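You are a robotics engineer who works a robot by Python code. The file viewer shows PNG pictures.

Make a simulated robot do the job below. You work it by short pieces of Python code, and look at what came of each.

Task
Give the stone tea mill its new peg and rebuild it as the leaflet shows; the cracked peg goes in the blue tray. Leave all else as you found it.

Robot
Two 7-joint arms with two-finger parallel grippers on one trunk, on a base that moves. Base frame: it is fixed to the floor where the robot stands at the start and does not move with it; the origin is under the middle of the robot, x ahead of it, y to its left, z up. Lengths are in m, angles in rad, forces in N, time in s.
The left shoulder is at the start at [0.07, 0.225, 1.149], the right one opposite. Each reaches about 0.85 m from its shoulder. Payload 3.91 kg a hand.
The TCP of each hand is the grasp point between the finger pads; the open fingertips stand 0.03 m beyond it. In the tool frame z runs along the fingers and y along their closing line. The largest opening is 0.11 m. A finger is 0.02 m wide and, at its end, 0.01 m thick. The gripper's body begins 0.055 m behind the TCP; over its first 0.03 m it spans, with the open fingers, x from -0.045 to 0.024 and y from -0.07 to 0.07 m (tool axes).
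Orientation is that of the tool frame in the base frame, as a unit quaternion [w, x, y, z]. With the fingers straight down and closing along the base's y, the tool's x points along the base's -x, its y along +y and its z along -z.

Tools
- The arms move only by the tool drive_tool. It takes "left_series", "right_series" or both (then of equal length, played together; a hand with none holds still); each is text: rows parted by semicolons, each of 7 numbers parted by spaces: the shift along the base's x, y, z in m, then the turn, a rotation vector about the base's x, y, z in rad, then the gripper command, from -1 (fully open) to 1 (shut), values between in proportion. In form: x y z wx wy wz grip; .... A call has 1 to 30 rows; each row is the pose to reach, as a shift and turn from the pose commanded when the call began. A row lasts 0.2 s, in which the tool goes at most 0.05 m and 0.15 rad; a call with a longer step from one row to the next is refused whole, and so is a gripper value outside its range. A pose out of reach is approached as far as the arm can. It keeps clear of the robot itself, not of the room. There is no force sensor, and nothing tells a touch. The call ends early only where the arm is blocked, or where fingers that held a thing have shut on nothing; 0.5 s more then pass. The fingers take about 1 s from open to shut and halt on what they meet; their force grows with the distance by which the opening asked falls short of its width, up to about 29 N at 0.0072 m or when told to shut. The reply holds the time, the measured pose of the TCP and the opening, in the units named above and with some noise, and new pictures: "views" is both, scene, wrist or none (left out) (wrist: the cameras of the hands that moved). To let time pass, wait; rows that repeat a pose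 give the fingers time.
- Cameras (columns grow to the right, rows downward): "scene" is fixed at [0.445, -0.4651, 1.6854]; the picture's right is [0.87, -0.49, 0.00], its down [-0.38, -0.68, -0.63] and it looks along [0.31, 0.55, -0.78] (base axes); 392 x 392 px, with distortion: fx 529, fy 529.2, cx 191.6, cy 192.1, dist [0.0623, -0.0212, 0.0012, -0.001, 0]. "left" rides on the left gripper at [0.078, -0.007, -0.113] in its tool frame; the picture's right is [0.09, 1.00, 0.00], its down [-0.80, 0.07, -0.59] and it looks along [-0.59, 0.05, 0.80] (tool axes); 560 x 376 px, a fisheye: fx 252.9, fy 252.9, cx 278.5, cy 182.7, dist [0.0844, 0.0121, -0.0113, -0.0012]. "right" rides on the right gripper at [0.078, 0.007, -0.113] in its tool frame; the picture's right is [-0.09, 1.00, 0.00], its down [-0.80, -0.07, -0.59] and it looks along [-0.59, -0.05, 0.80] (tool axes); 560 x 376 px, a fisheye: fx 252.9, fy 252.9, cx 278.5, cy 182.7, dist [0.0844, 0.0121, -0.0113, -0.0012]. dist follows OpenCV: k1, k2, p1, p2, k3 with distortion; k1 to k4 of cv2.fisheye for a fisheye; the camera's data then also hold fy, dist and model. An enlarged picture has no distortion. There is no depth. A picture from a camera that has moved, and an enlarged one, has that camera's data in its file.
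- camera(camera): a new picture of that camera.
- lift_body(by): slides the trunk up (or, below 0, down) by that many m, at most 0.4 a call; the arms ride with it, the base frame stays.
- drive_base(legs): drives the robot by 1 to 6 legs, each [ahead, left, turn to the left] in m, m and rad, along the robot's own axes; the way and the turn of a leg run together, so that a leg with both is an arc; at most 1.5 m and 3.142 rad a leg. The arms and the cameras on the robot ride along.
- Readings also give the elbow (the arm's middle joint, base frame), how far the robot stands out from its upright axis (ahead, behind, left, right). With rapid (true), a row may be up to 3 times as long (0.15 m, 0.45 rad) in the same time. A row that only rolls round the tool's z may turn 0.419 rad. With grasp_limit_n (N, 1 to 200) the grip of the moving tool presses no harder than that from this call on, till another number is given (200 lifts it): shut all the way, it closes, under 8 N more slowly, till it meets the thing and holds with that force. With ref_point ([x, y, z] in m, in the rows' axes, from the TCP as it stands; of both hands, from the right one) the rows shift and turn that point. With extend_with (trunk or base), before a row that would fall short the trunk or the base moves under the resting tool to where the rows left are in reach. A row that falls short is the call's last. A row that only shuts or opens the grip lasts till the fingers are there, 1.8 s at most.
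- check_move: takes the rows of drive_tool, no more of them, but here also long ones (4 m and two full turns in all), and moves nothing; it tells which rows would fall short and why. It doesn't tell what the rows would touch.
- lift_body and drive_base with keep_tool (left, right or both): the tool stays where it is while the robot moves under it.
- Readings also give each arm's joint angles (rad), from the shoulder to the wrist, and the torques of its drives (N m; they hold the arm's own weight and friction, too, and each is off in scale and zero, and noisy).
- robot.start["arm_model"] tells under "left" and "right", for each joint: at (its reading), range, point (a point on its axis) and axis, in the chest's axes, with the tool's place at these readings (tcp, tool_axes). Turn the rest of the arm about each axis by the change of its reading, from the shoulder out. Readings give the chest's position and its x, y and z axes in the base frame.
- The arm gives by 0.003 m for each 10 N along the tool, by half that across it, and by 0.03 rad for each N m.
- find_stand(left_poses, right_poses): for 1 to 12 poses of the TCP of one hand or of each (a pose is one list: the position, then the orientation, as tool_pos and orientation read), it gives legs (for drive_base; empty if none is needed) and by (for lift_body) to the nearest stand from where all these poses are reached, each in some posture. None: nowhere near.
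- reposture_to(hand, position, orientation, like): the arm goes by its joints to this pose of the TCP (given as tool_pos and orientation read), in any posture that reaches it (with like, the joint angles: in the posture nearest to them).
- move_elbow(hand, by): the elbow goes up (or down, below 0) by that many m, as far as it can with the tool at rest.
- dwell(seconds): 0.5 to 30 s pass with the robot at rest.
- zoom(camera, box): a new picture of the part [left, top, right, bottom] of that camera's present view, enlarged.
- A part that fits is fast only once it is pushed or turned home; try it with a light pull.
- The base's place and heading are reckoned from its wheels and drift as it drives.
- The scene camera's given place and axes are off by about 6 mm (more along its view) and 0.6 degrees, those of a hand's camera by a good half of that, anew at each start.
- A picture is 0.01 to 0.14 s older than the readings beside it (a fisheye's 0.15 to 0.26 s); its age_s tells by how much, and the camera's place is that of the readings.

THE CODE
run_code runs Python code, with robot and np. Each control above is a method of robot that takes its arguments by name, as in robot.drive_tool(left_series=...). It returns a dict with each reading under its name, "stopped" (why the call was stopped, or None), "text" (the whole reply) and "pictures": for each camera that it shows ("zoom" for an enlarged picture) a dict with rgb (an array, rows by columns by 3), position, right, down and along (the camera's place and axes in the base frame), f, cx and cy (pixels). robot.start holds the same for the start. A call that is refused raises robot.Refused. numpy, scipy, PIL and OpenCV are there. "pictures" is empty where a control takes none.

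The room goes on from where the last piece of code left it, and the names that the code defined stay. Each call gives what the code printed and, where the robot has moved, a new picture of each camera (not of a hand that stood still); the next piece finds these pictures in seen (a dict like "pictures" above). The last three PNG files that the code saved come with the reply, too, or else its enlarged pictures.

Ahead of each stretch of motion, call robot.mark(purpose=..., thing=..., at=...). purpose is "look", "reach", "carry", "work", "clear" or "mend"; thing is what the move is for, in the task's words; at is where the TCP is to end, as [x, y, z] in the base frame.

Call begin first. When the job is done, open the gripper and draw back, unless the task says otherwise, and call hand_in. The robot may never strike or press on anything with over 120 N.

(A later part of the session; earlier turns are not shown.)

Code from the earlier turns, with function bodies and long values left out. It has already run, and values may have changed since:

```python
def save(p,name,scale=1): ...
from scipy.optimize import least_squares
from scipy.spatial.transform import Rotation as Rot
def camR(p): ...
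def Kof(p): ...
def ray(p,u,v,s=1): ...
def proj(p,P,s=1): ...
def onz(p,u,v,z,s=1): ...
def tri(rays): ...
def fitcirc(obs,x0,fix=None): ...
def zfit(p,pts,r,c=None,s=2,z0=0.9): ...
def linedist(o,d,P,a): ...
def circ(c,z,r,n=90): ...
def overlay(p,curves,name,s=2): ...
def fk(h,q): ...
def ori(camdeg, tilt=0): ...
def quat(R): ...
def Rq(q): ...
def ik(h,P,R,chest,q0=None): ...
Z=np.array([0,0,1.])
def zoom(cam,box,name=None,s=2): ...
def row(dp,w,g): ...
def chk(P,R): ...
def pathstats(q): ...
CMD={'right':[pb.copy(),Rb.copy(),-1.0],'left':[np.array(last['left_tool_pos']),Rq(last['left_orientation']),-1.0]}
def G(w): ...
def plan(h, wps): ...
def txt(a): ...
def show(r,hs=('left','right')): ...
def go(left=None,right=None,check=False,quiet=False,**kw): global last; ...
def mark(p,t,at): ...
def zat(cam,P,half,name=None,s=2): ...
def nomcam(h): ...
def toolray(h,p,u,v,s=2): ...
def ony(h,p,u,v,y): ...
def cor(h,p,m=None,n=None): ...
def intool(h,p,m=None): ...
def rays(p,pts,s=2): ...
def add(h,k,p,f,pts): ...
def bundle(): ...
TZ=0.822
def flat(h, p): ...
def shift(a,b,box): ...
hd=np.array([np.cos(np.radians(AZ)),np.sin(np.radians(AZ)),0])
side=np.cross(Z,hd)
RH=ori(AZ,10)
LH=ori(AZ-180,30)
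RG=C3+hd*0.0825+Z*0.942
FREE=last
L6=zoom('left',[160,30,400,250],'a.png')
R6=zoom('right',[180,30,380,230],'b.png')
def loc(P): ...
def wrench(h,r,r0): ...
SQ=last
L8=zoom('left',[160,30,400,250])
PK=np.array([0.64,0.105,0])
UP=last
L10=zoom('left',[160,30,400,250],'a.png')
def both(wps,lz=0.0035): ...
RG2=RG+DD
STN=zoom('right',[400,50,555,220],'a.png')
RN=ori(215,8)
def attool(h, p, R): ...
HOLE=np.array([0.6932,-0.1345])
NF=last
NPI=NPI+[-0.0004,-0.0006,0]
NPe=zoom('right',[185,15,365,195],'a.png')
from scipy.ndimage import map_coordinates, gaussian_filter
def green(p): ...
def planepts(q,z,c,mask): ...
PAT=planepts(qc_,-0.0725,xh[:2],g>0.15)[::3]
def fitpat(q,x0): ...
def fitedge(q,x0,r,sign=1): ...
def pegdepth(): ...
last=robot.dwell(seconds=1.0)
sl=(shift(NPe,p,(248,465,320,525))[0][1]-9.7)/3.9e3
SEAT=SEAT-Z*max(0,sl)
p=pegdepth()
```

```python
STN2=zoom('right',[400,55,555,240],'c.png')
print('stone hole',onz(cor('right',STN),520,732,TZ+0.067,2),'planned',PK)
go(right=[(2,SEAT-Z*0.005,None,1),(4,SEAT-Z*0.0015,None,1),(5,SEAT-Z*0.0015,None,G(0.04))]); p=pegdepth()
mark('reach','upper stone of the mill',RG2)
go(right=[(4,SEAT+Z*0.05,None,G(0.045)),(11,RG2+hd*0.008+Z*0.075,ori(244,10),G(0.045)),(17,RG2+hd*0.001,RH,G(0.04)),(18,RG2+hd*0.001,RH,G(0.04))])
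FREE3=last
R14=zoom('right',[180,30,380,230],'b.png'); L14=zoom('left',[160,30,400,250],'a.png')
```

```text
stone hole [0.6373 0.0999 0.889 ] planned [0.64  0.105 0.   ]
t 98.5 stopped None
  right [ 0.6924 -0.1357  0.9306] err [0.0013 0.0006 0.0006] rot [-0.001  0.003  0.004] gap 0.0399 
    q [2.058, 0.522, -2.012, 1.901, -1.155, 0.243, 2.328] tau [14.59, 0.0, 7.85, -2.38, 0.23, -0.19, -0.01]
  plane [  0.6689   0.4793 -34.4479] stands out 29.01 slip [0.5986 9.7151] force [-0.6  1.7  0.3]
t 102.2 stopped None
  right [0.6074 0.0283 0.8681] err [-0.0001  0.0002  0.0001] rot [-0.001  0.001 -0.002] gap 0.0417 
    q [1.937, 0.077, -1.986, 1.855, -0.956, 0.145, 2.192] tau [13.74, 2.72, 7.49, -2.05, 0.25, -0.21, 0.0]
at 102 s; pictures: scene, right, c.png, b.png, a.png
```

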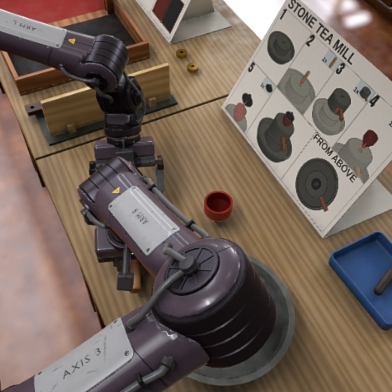

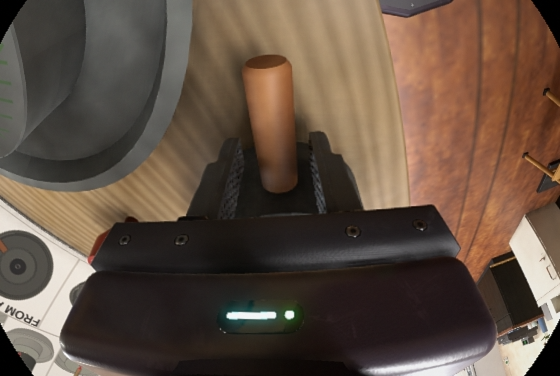

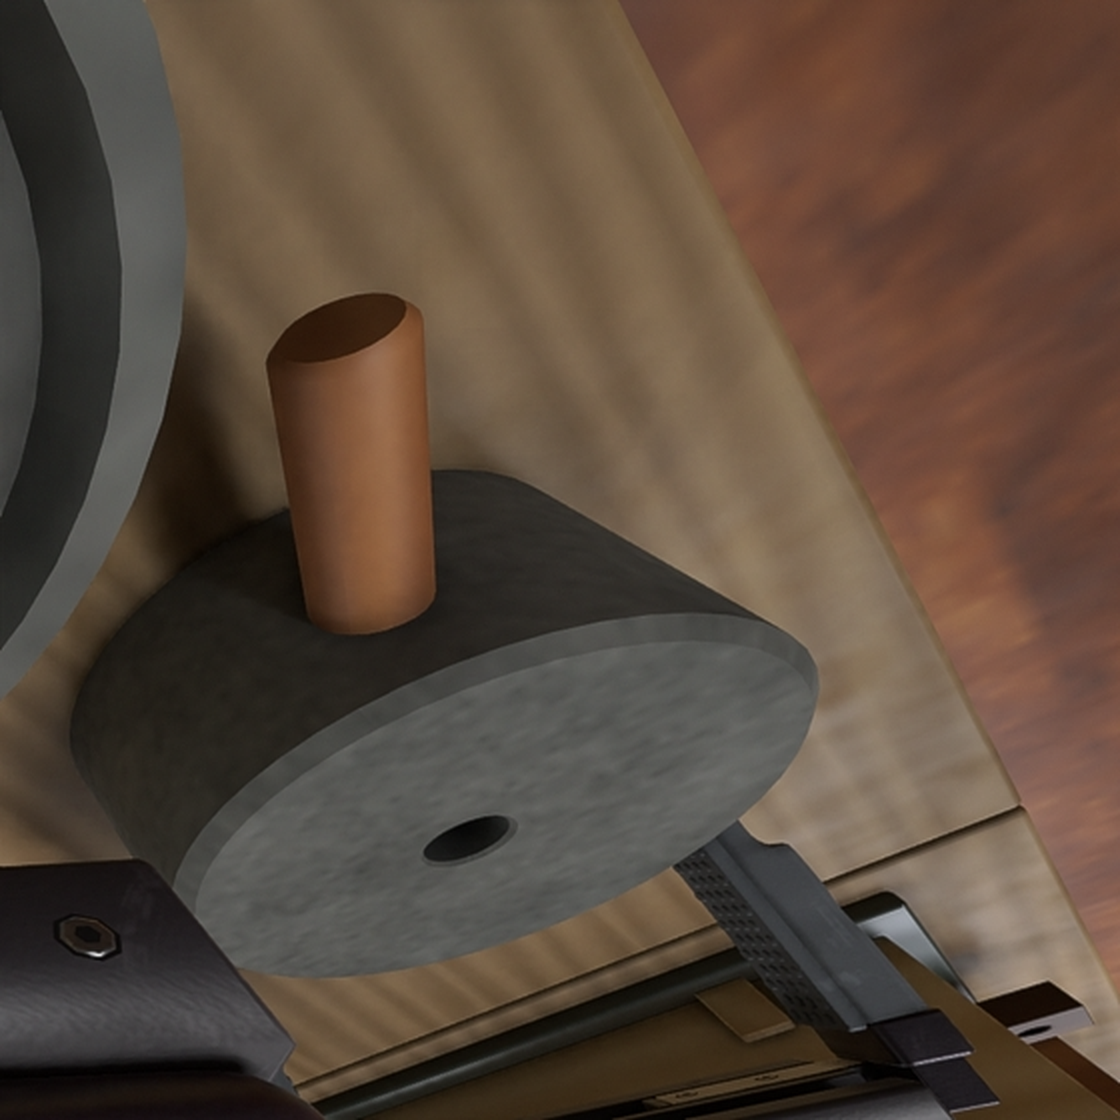

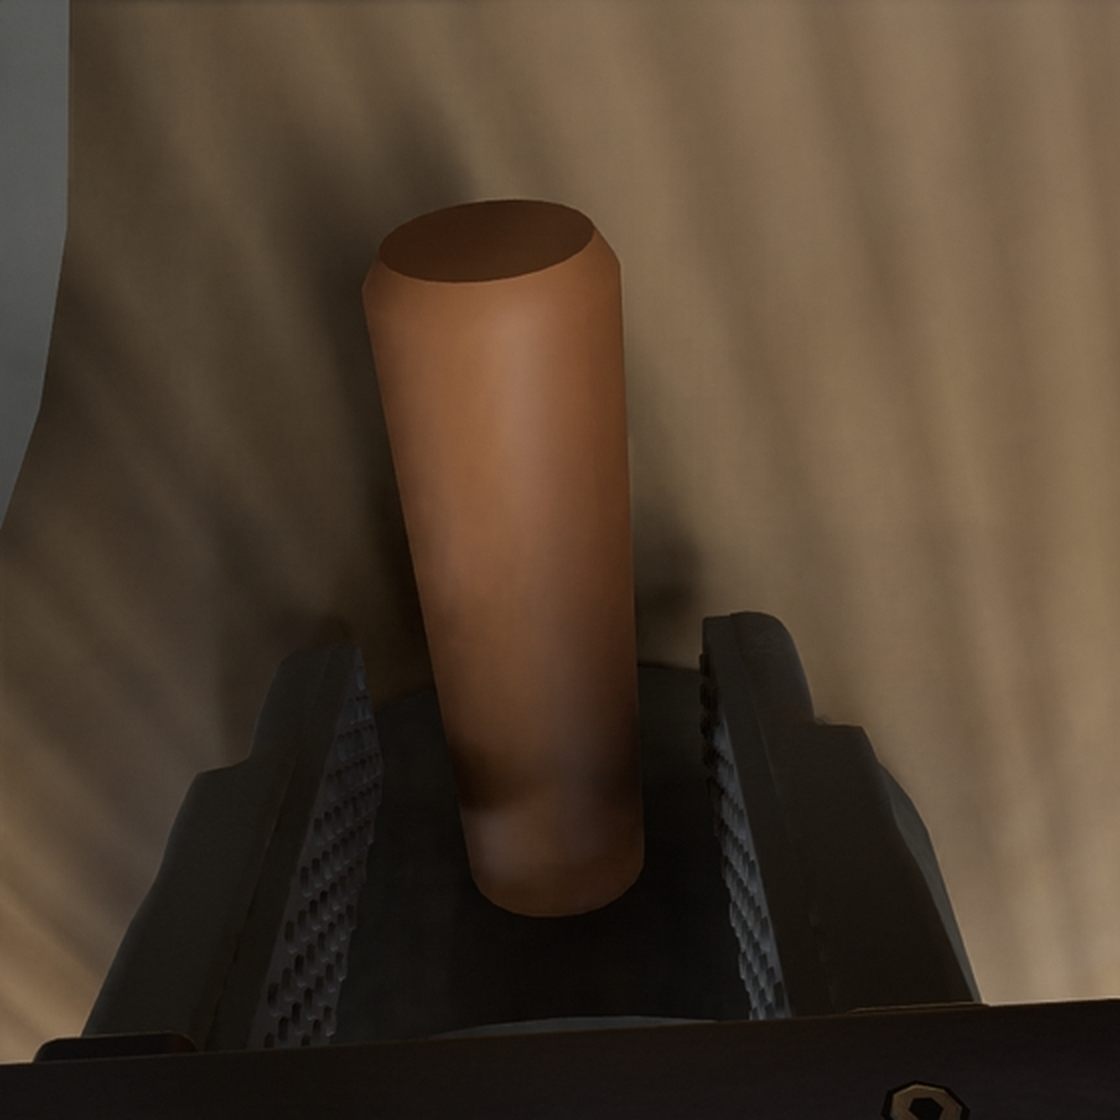

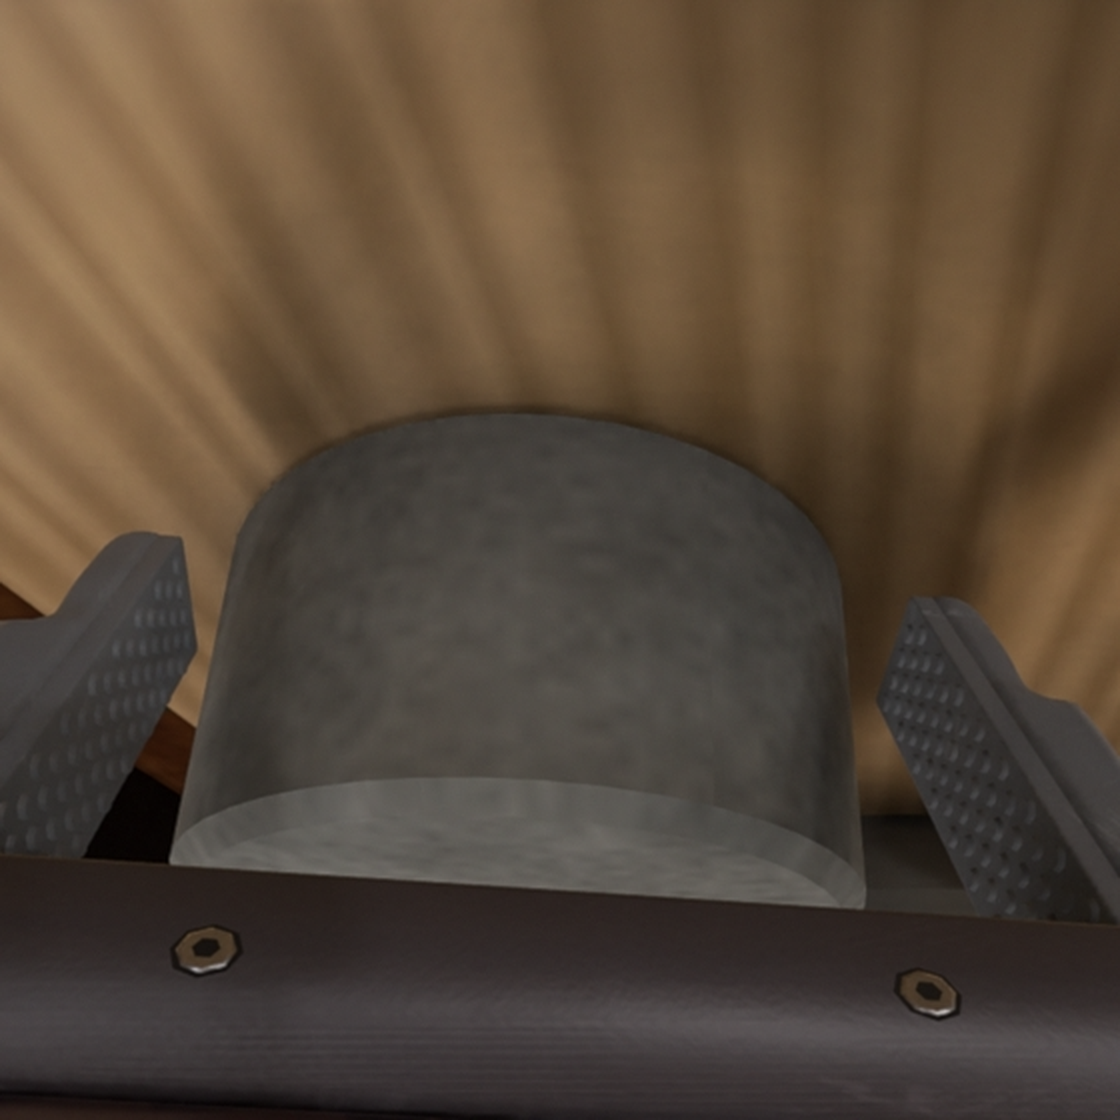

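```python
def hs(v): return np.array([v[:2]@hd[:2],v[:2]@side[:2]])
print('hole',tri([ray(cor('right',STN),520,732,2),ray(cor('right',STN2),470,839,2)]))
q=attool('right',R14,RH); zb=TZ-0.868
xr,e=fitcirc([(q,[(650,663),(695,669),(390,701),(432,690),(905,790),(928,830)],2)],[0.03,0.07,zb,.065],{2:zb,3:.0648}); print('from right',hs(xr),e)
print('top edge r',hs(onz(q,600,1017,zb+0.0632,2)),'tip corner',hs(RH@[-0.009,0.011,0.029]),(RH@[-0.009,0.011,0.029])[2])
print('handle',[hs(onz(q,u,v,zb+0.038,2)) for u,v in [(486,240),(557,850)]],[hs(onz(attool('right',R6,RH),u,v,-0.007,2)) for u,v in [(460,273),(538,880)]])
q=attool('left',L14,LH); zb=TZ-0.8802
xl,e=fitcirc([(q,[(240,530),(290,468),(400,424),(510,413),(640,428),(750,470),(825,535)],2)],[-0.03,-0.07,zb,.065],{3:.0648}); print('from left',hs(xl),xl[2],zb,e)
xl,e=fitcirc([(q,[(240,530),(290,468),(400,424),(510,413),(640,428),(750,470),(825,535)],2)],[-0.03,-0.07,zb,.065],{2:zb,3:.0648}); print('from left',hs(xl),e)
q=attool('left',L6,LH);x6,e=fitcirc([(q,[(300,465),(400,424),(520,411),(650,424),(760,465),(800,497)],2)],[-0.03,-0.07,-.056,.065],{2:0.897-0.953,3:.0648}); print('first time',hs(x6),e)
print(hs(CMD['right'][0]-PK),hs(CMD['left'][0]-PK))
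```

```text
hole (array([0.6376, 0.0971, 0.8916]), [0.00012679078878154293, 0.0001267907887817409])
from right [-0.077  -0.0008] 0.0007760538114705562
top edge r [-0.0114 -0.006 ] tip corner [-0.0139 -0.011 ] -0.02699659123835166
handle [array([ 0.0588, -0.0018]), array([-0.0113, -0.0018])] [array([0.0568, 0.0006]), array([-0.0153,  0.0009])]
from left [ 0.069  -0.0001] -0.05834539005091486 -0.05820000000000003 0.00038501437679325234
from left [ 0.0689 -0.0001] 0.0003800984411518049
first time [0.0659 0.0013] 0.0004200358225539963
[ 0.0835 -0.    ] [-0.0658  0.    ]
at 102 s; pictures: none, as the robot has not moved
```

```python
R0_=CMD['right'][0]-side*0.0015; L0_=CMD['left'][0]+hd*0.0135-side*0.002-Z*0.001
LGQ=L0_+hd*0.0145; RGQ=R0_-hd*0.0095
go(left=[(4,L0_,None,-1),(6,L0_,None,-1),(11,LGQ,None,-1)],right=[(2,R0_,None,1),(6,R0_,None,1),(11,RGQ,None,1)])
for h in ('left','right'): print(h,wrench(h,last,FREE3))
L15=zoom('left',[160,30,400,250]); R15=zoom('right',[180,30,380,230])
mark('carry','upper stone of the mill',RG)
go(left=[(6,LGQ+Z*0.033,None,-1)],right=[(6,RGQ+Z*0.03,None,1)])
for h in ('left','right'): print(h,wrench(h,last,FREE3))
L16=zoom('left',[160,30,400,250],'a.png'); R16=zoom('right',[180,30,380,230],'b.png')
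print(shift(L15,L16,(130,300,400,425)),shift(R15,R16,(185,100,300,200)))
```

```text
t 104.6 stopped None
  left [0.6584 0.153  0.8811] err [0.0055 0.0124 0.0011] rot [ 0.023 -0.012  0.01 ] gap 0.11 
    q [1.915, 0.991, -2.105, 1.836, -1.056, 0.559, 0.499] tau [9.39, -11.89, 11.82, 9.68, 3.94, 5.82, 0.45]
  right [0.6072 0.0285 0.8682] err [-0.0026 -0.0089  0.0002] rot [-0.022  0.011  0.   ] gap 0.0217 
    q [1.936, 0.063, -1.981, 1.841, -0.977, 0.161, 2.194] tau [14.78, 0.2, 15.2, -7.71, 5.77, -2.58, -0.07]
left (array([-36.2,   0.4,   1.2]), array([ 0.01,  0.23, -0.31]))
right (array([26.3,  1.1,  2.5]), array([ 0.14,  0.24, -0.09]))
t 106.2 stopped None
  left [0.655  0.1505 0.9056] err [ 0.0021  0.0099 -0.0074] rot [ 0.035 -0.005  0.017] gap 0.11 
    q [1.965, 1.007, -2.068, 1.874, -1.119, 0.581, 0.534] tau [16.31, -8.82, 15.81, 6.22, 4.1, 6.3, 0.13]
  right [0.606  0.029  0.8907] err [-0.0038 -0.0084 -0.0073] rot [-0.024  0.017  0.002] gap 0.0216 
    q [1.976, 0.079, -1.932, 1.861, -1.018, 0.209, 2.203] tau [19.35, 3.2, 17.31, -9.6, 5.44, -3.37, 0.08]
left (array([-27.3,   3. , -15.6]), array([-0.28,  0.66, -0.1 ]))
right (array([ 23.9,  -1.4, -10.1]), array([ 0.01, -0.18,  0.08]))
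(array([-0.0745, -0.274 ], dtype=float32), 0.926) (array([ -1.3755, -22.2743], dtype=float32), 0.902)
at 106 s; pictures: scene, right, left, a.png, b.png
```

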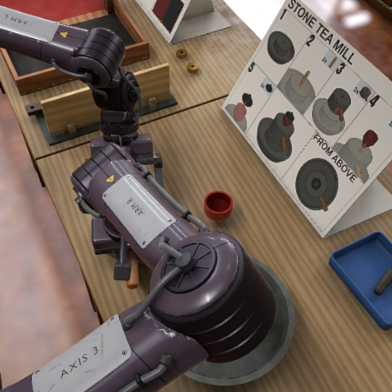

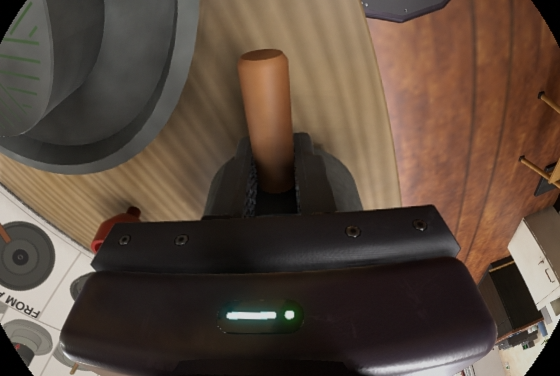

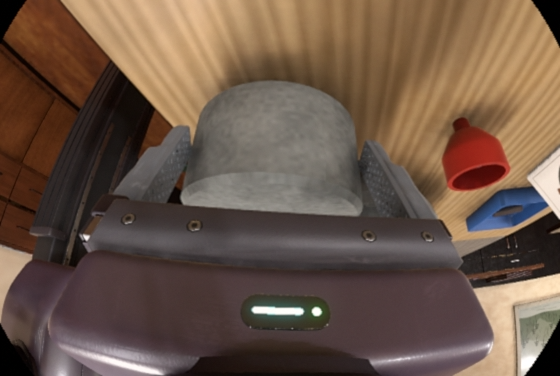

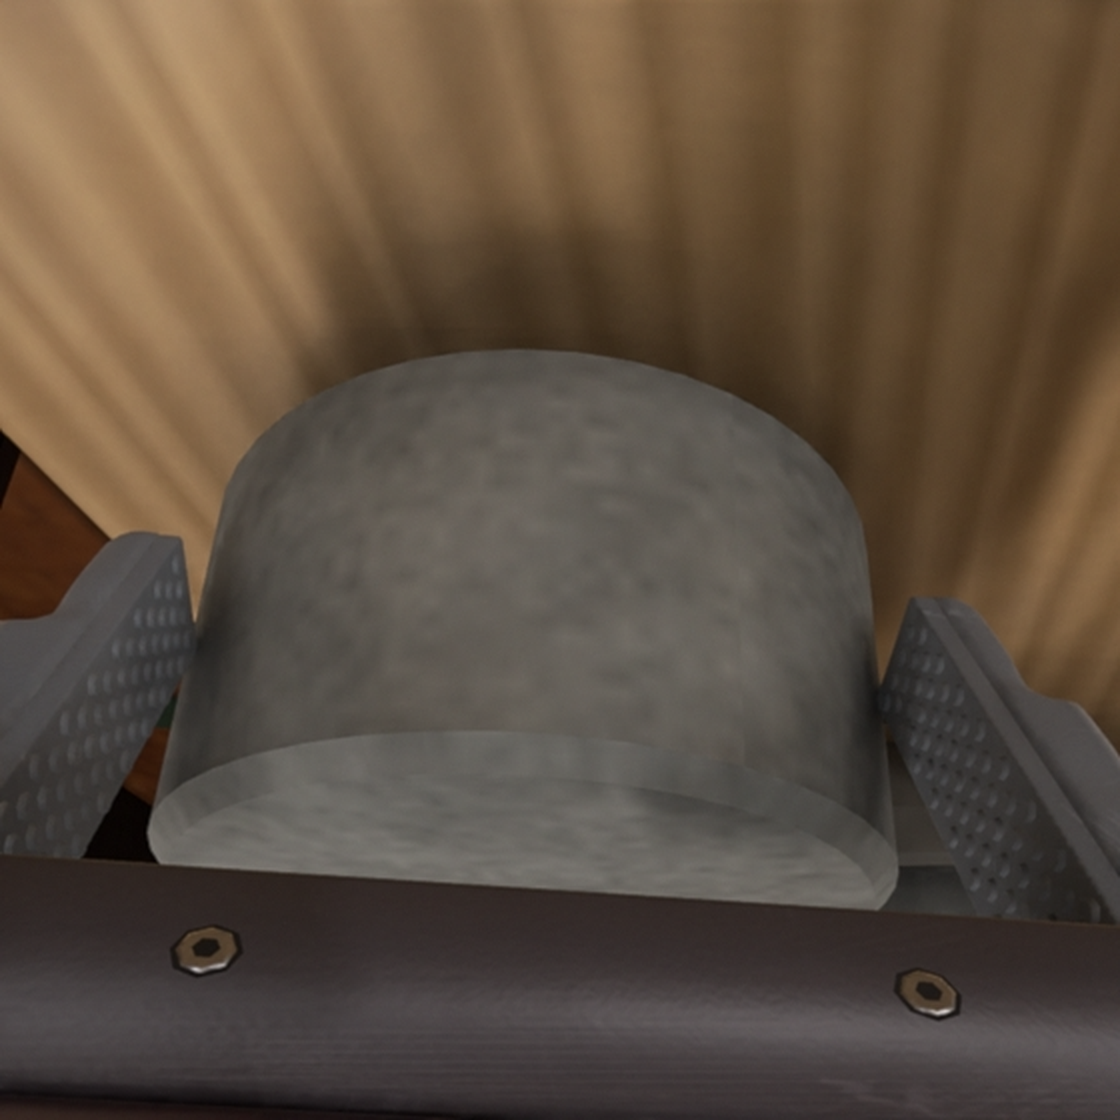

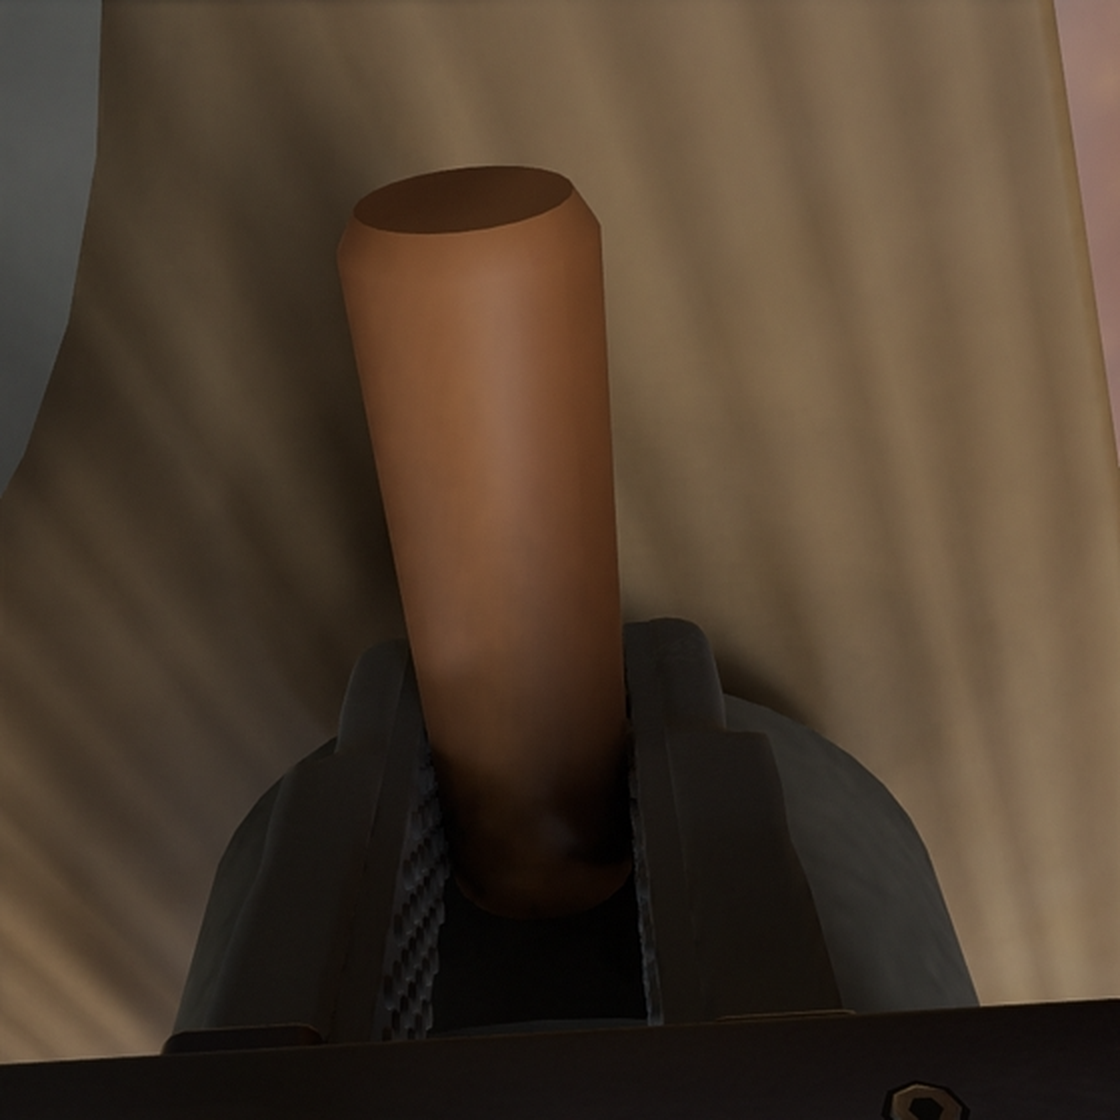

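```python
D2=np.array([0.0563,-0.2350,0]); LGP,RGP=LGQ,RGQ
both([(7,D2*0.22+Z*0.112),(13,D2*0.8+Z*0.131),(18,D2+Z*0.125),(20,D2+Z*0.125)],lz=0.003)
for h in ('left','right'): print(h,wrench(h,last,FREE))
L17=zoom('left',[160,30,400,250],'a.png'); R17=zoom('right',[180,30,380,230],'b.png')
print(shift(L16,L17,(130,300,400,425)),shift(R16,R17,(185,85,300,200)))
```

```text
t 110.3 stopped None
  left [ 0.7136 -0.085   1.0004] err [ 0.0044  0.0094 -0.0076] rot [ 0.04  -0.002  0.015] gap 0.11 
    q [1.958, 0.335, -1.822, 1.494, -1.065, 0.703, 0.963] tau [20.46, -8.69, 20.06, 0.1, 6.22, 3.9, 0.17]
  right [ 0.6642 -0.2072  0.9859] err [-0.0019 -0.0096 -0.0071] rot [-0.034  0.022 -0.001] gap 0.0216 
    q [2.276, 0.778, -2.073, 2.04, -1.218, 0.435, 1.649] tau [18.53, -4.24, 18.16, -7.34, 7.2, -0.69, 0.21]
left (array([-25.5,   1.6, -10.2]), array([-0.12,  0.96, -0.05]))
right (array([ 26.6,  -3.2, -11.8]), array([ 0.39, -0.17,  0.22]))
(array([ 0.8704, -1.2792], dtype=float32), 0.922) (array([ 0.392 , -2.0424], dtype=float32), 0.963)
at 110 s; pictures: scene, right, left, a.png, b.png
```

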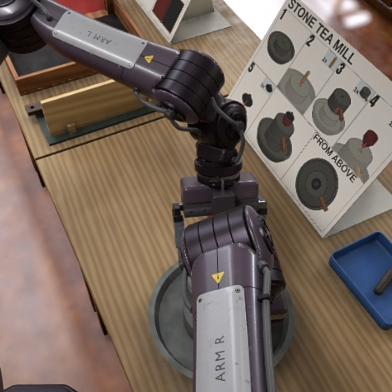

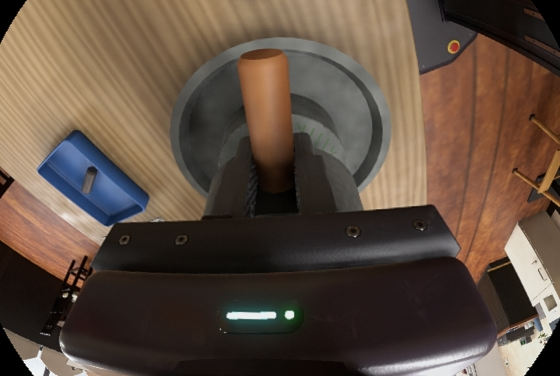

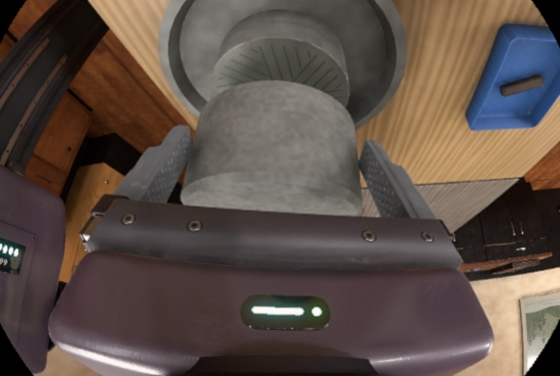

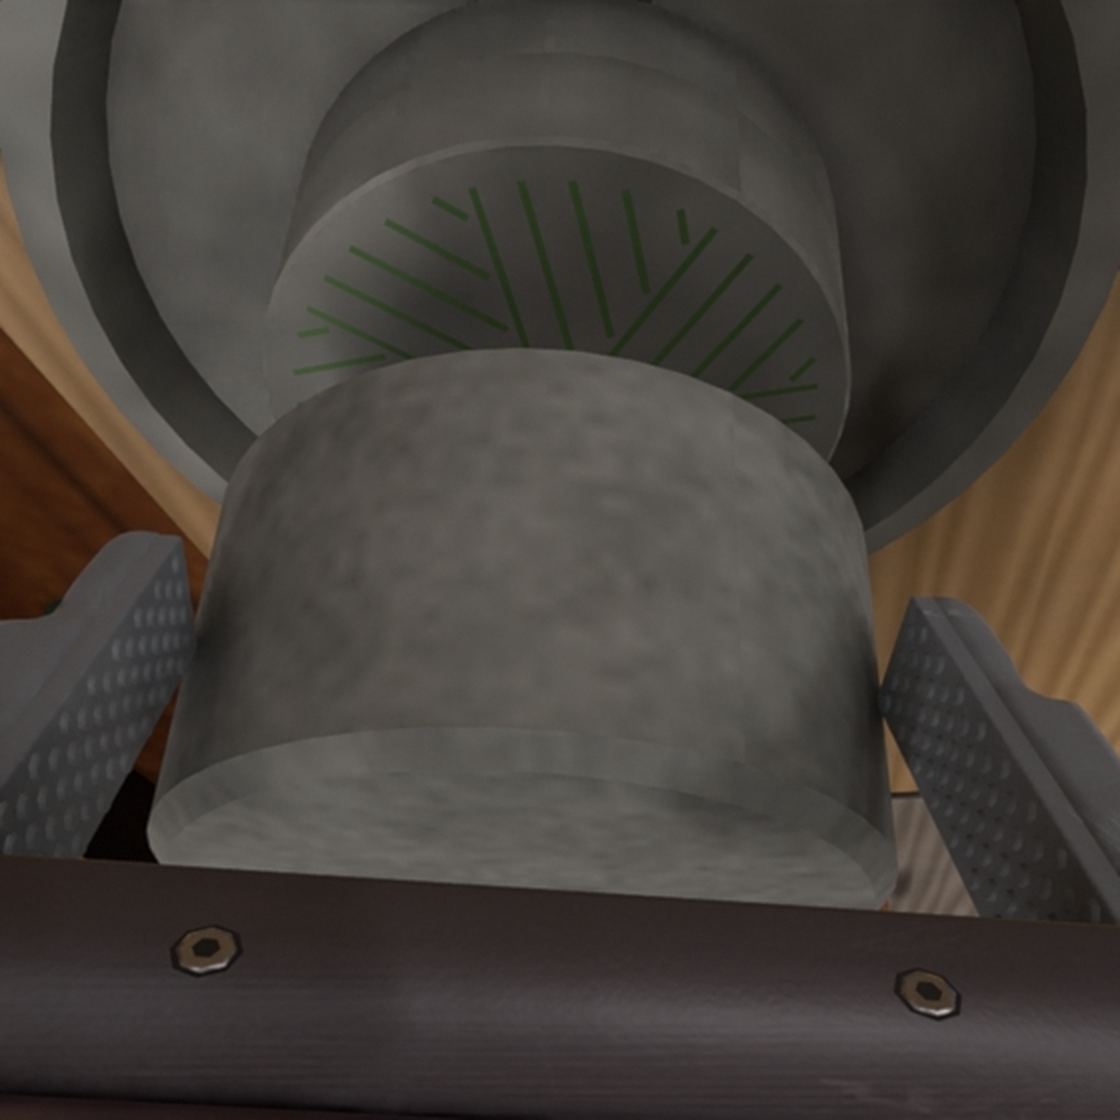

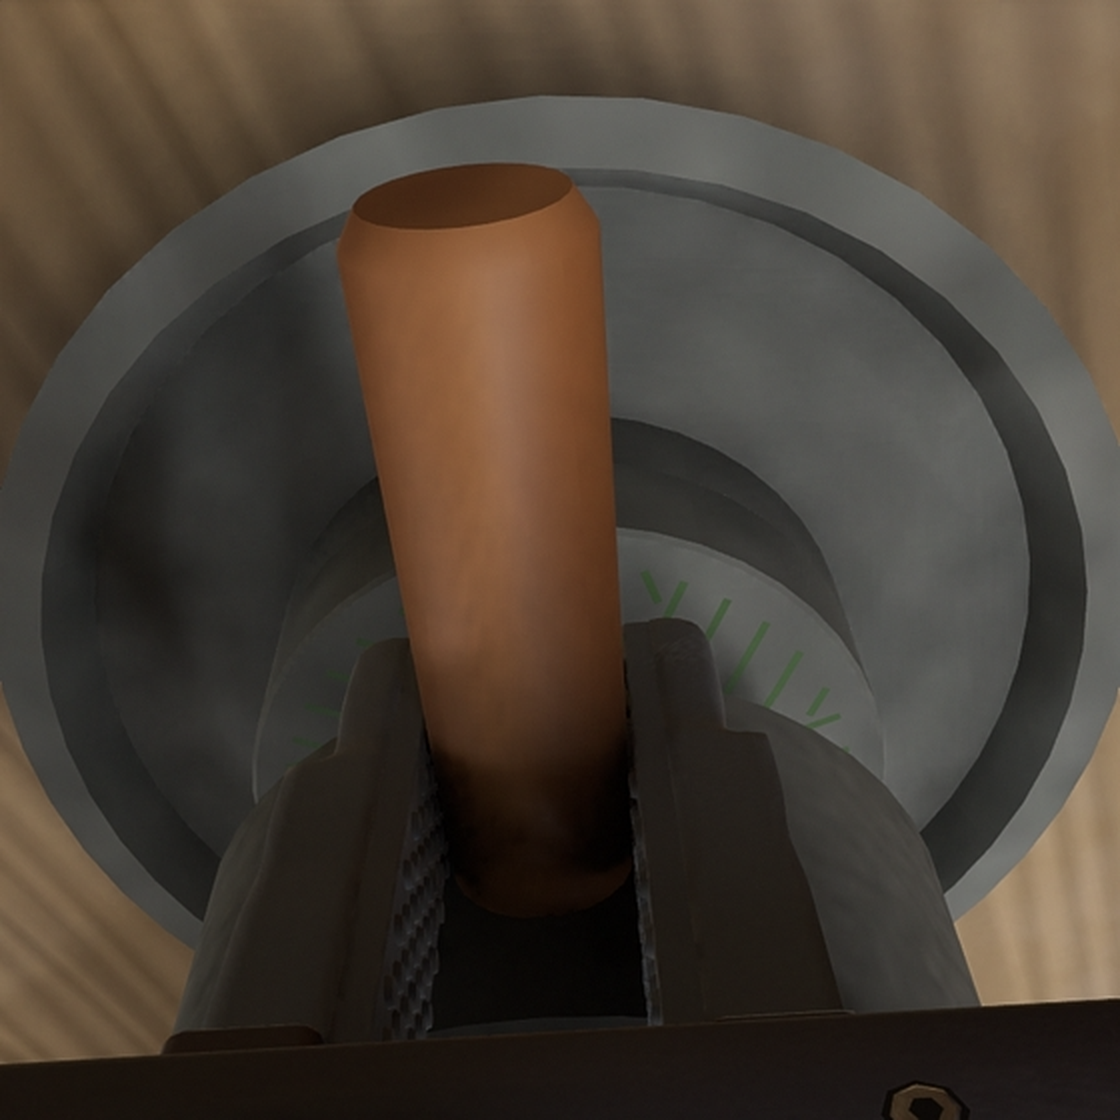

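```python
Bm=np.stack([hd,side,Z],1)
def arcs_pts(x,arcs):
    R=Rot.from_rotvec(Bm@np.array([x[3],x[4],0])).as_matrix(); out=[]
    for r,z,a0,a1 in arcs:
        t=np.radians(np.linspace(a0,a1,max(6,int(abs(a1-a0)/2)))); out.append((np.c_[r*np.cos(t),r*np.sin(t),z+0*t]@Bm.T)@R.T+Bm@x[:3])
    return out
def sil_pts(x,q,z0,z1,r=0.0648):
    R=Rot.from_rotvec(Bm@np.array([x[3],x[4],0])).as_matrix(); c=R.T@(q['position']-Bm@x[:3]); a=np.arctan2(c[1],c[0]); b=np.arccos(r/np.hypot(*c[:2])); zs=np.linspace(z0,z1,12)
    return [np.c_[r*np.cos(a+s*b)+0*zs,r*np.sin(a+s*b)+0*zs,zs]@R.T+Bm@x[:3] for s in (-1,1)]
def edgefit(q,model,x0,prior=None,rngs=(9,5,3,2)):
    im=[gaussian_filter(q['rgb'][...,k].astype(float),0.7) for k in range(3)]; x=np.array(x0,float)
    for rng in rngs:
        T=[];N=[]
        for cu in model(x):
            uv=proj(q,cu); tg=np.gradient(uv,axis=0); tg/=np.linalg.norm(tg,axis=1,keepdims=True); n=tg[:,::-1]*[1,-1]; s=np.arange(-rng,rng+.01,.2)
            gsum=0
            for ch in im:
                pr=sum(map_coordinates(ch,((uv+k*tg)[:,None]+s[None,:,None]*n[:,None]).transpose(2,0,1)[::-1],order=3,mode='nearest') for k in (-2,0,2)); gsum=gsum+np.gradient(pr,axis=1)**2
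            T.append(uv+s[gsum.argmax(1)][:,None]*n);N.append(n)
        T=np.concatenate(T);N=np.concatenate(N)
        o=least_squares(lambda x:np.r_[((proj(q,np.concatenate(model(x)))-T)*N).sum(1),[] if prior is None else prior(x)],x,loss='soft_l1',f_scale=0.4,x_scale=1e-3); x=o.x
    return x,np.median(np.abs(o.fun))
def stoneL(q,sh): return lambda x:arcs_pts(x,[(0.0648,0,122,238),(0.0648,sh(x)[0],122,238),(sh(x)[2],sh(x)[1],130,230)])+sil_pts(x,q,0.004,0.025)+sil_pts(x,q,0.045,0.06)
q=attool('left',L14,LH)
x,e=edgefit(q,stoneL(q,lambda x:x[5:]),[0.069,0,-0.0583,0,0,0.0635,0.0675,0.061],prior=lambda x:x[3:5]*3000); print('table ref',x,e); SH=x[5:]
overlay(q,stoneL(q,lambda x:SH)(x),'b.png')
RLnow=Rq(last['left_orientation'])
for n,p,R,x0 in (('seated, squeezed',L8,Rq(SQ['left_orientation']),[0.0555,0,-0.056,0,0]),('first lift',L10,Rq(UP['left_orientation']),[0.055,0,-0.059,0,0]),('now',L17,RLnow,[0.0545,0,-0.059,0,0.02])):
    q=attool('left',p,R); x,e=edgefit(q,stoneL(q,lambda x:SH),x0); print(n,x,e)
xs=x
lowL=lambda x:arcs_pts(np.r_[x,0,0],[(0.0648,-0.001,120,240)])+sil_pts(np.r_[x,0,0],q,-0.035,-0.003)
PAT0=PAT.copy(); PAT=PAT0[(PAT0@hd[:2]<-0.022)|((PAT0@hd[:2]<-0.005)&(np.abs(PAT0@side[:2])>0.045))]
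xp,f=fitpat(q,np.r_[(np.array([*HOLE,0.8974])-last['left_tool_pos'])*1e3,0,0,0]); print('grooves',Bm.T@xp[:3],Bm.T@xp[3:]*0.01,f)
overlay(q,stoneL(q,lambda x:SH)(xs)+[(np.c_[PAT,0*PAT[:,0]]@Rot.from_rotvec(xp[3:]*.01).as_matrix().T+xp[:3]*1e-3)[::12]],'a.png')
print('hole by readings',Bm.T@(np.array([*HOLE,0.8974])-last['left_tool_pos']))
```

```text
table ref [ 0.0698 -0.0003 -0.0588  0.0001 -0.      0.0637  0.0678  0.0609] 0.17345915350464475
seated, squeezed [ 0.0561  0.0003 -0.0565 -0.0005  0.0042] 0.18067205804404107
first lift [ 0.0569  0.0001 -0.0592 -0.0065 -0.0319] 0.1835308222983617
now [ 0.0548  0.0002 -0.0605 -0.0088  0.0188] 0.18310121127630927
grooves [  53.5489   -0.4305 -106.6579] [-0.0028 -0.0038 -0.0094] -21.656247591090068
hole by readings [ 0.0535  0.0005 -0.103 ]
at 110 s; pictures: b.png, a.png
```

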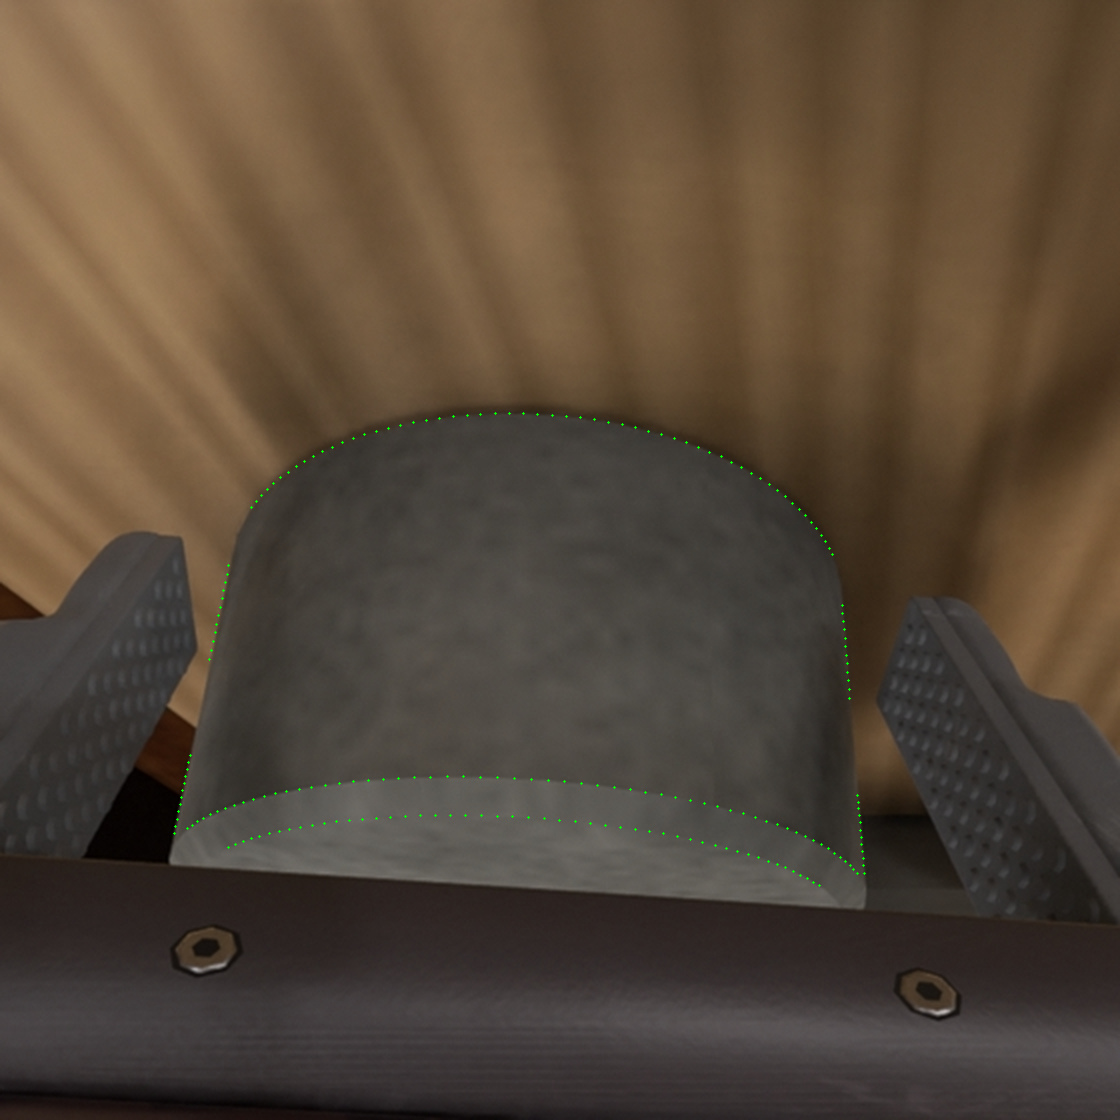

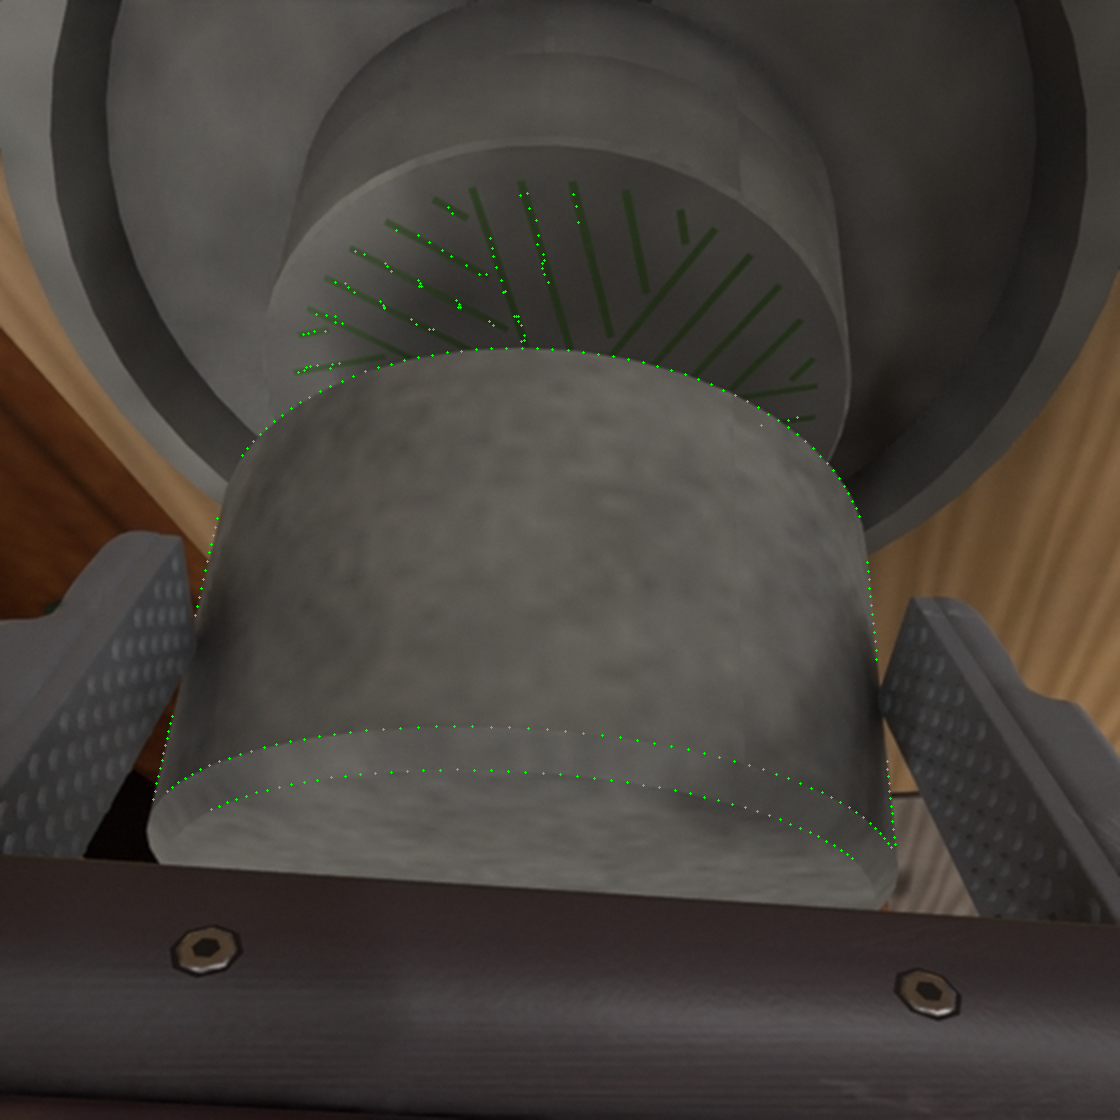

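```python
D3=D2-hd*0.0019-side*0.0003
both([(3,D3+Z*0.121),(9,D3+Z*0.104),(10,D3+Z*0.104)],lz=0.001)
for h in ('left','right'): print(h,wrench(h,last,FREE))
L18=zoom('left',[160,30,400,250],'a.png')
q=attool('left',L18,Rq(last['left_orientation'])); print(edgefit(q,stoneL(q,lambda x:SH),xs))
```

```text
t 112.5 stopped None
  left [ 0.7137 -0.0854  0.978 ] err [ 0.0041  0.0071 -0.007 ] rot [0.035 0.004 0.011] gap 0.11 
    q [1.915, 0.34, -1.834, 1.499, -1.038, 0.668, 0.951] tau [19.85, -7.68, 18.63, -0.39, 5.68, 3.13, 0.23]
  right [ 0.6637 -0.2053  0.9638] err [-0.0029 -0.0096 -0.0082] rot [-0.041  0.025 -0.003] gap 0.0216 
    q [2.231, 0.775, -2.087, 2.047, -1.194, 0.384, 1.66] tau [18.96, -3.9, 18.17, -6.54, 6.83, -0.46, 0.01]
left (array([-22.3,   0.3,  -8.4]), array([-0.2 ,  0.8 , -0.16]))
right (array([ 23.5,  -2.1, -12.9]), array([ 0.39, -0.32,  0.02]))
(array([ 0.0553, -0.0002, -0.0601, -0.012 ,  0.0098]), np.float64(0.1732431671990215))
at 112 s; pictures: scene, right, left, a.png
```

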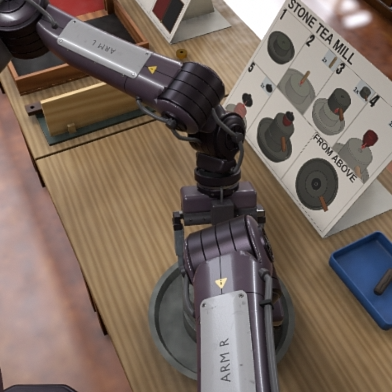

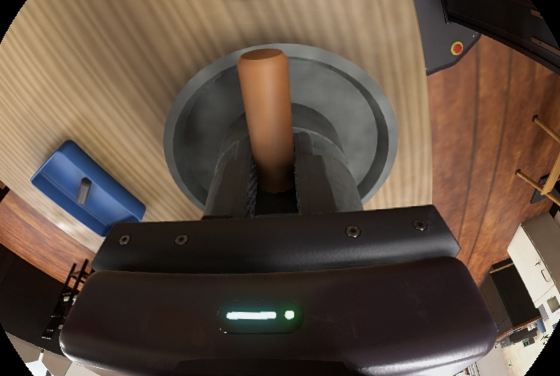

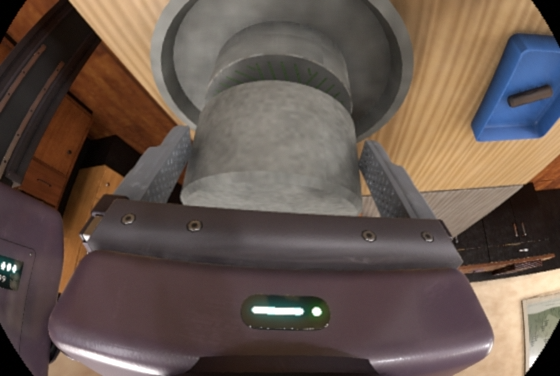

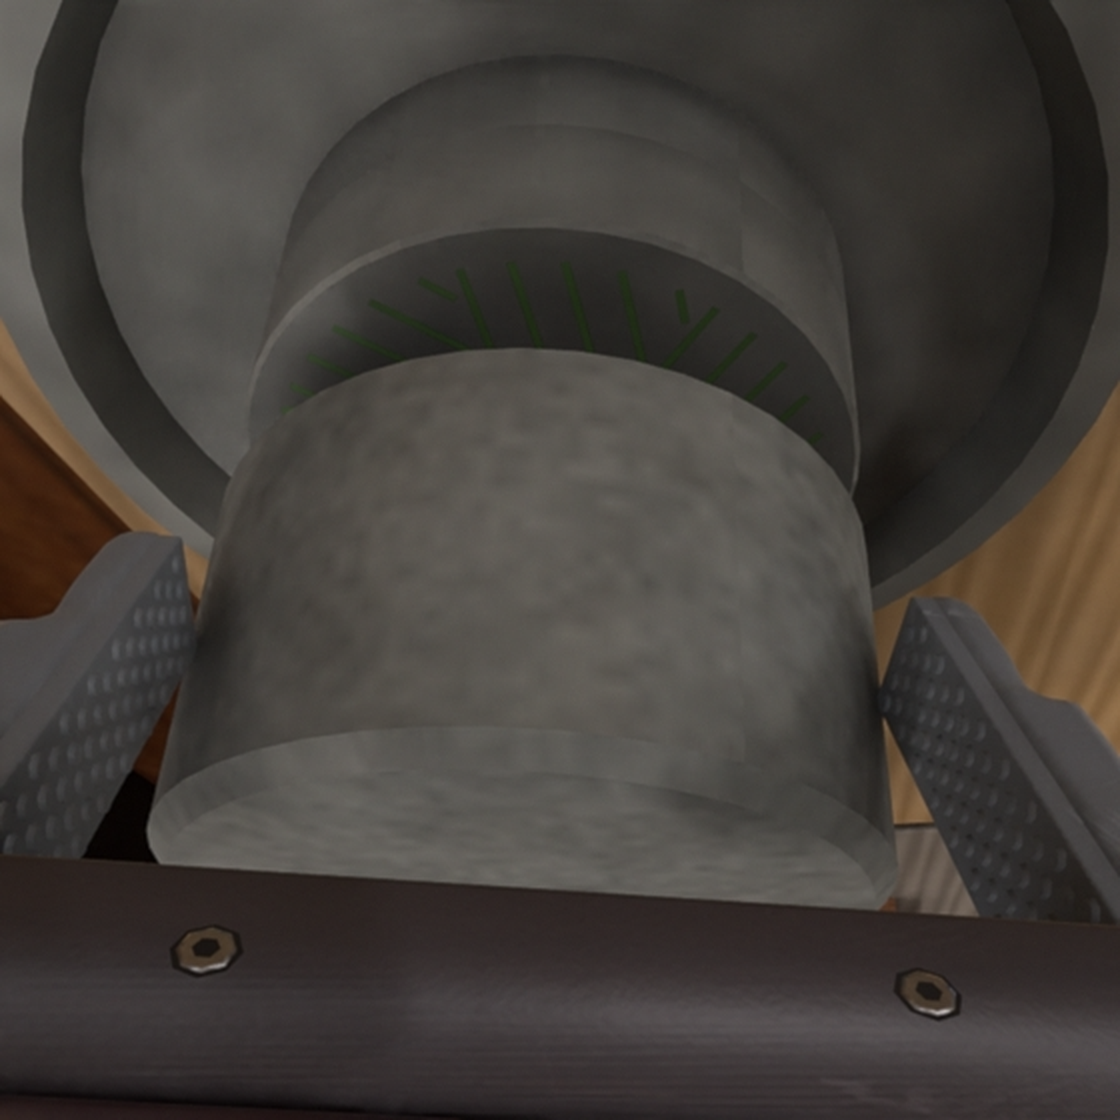

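```python
both([(8,D3+Z*0.0745),(10,D3+Z*0.0745)],lz=0.001)
for h in ('left','right'): print(h,wrench(h,last,FREE))
L19=zoom('left',[160,30,400,250],'a.png'); R19=zoom('right',[180,30,380,230],'b.png')
q=attool('left',L19,Rq(last['left_orientation'])); x,e=edgefit(q,stoneL(q,lambda x:SH),xs); print(x,e,Bm@x[:3]+last['left_tool_pos'])
```

```text
t 114.5 stopped None
  left [ 0.7147 -0.0843  0.9552] err [ 0.0051  0.0082 -0.0003] rot [ 0.022 -0.003  0.009] gap 0.11 
    q [1.878, 0.34, -1.871, 1.499, -0.983, 0.641, 0.942] tau [15.18, -9.57, 14.96, 1.33, 4.95, 2.67, 0.29]
  right [ 0.6629 -0.2057  0.9433] err [-0.0037 -0.01    0.0008] rot [-0.046  0.019 -0.007] gap 0.0216 
    q [2.19, 0.759, -2.124, 2.042, -1.148, 0.33, 1.663] tau [13.39, -4.75, 13.91, -4.05, 7.05, -0.29, 0.03]
left (array([-23.8,  -0.3,   2.3]), array([-0.05,  0.69, -0.15]))
right (array([25.1, -1.5,  4.4]), array([ 0.45, -0.58,  0.03]))
[ 0.0559  0.0003 -0.0596 -0.0008 -0.0013] 0.1648595404213991 [ 0.6932 -0.1359  0.8956]
at 115 s; pictures: scene, right, left, a.png, b.png
```

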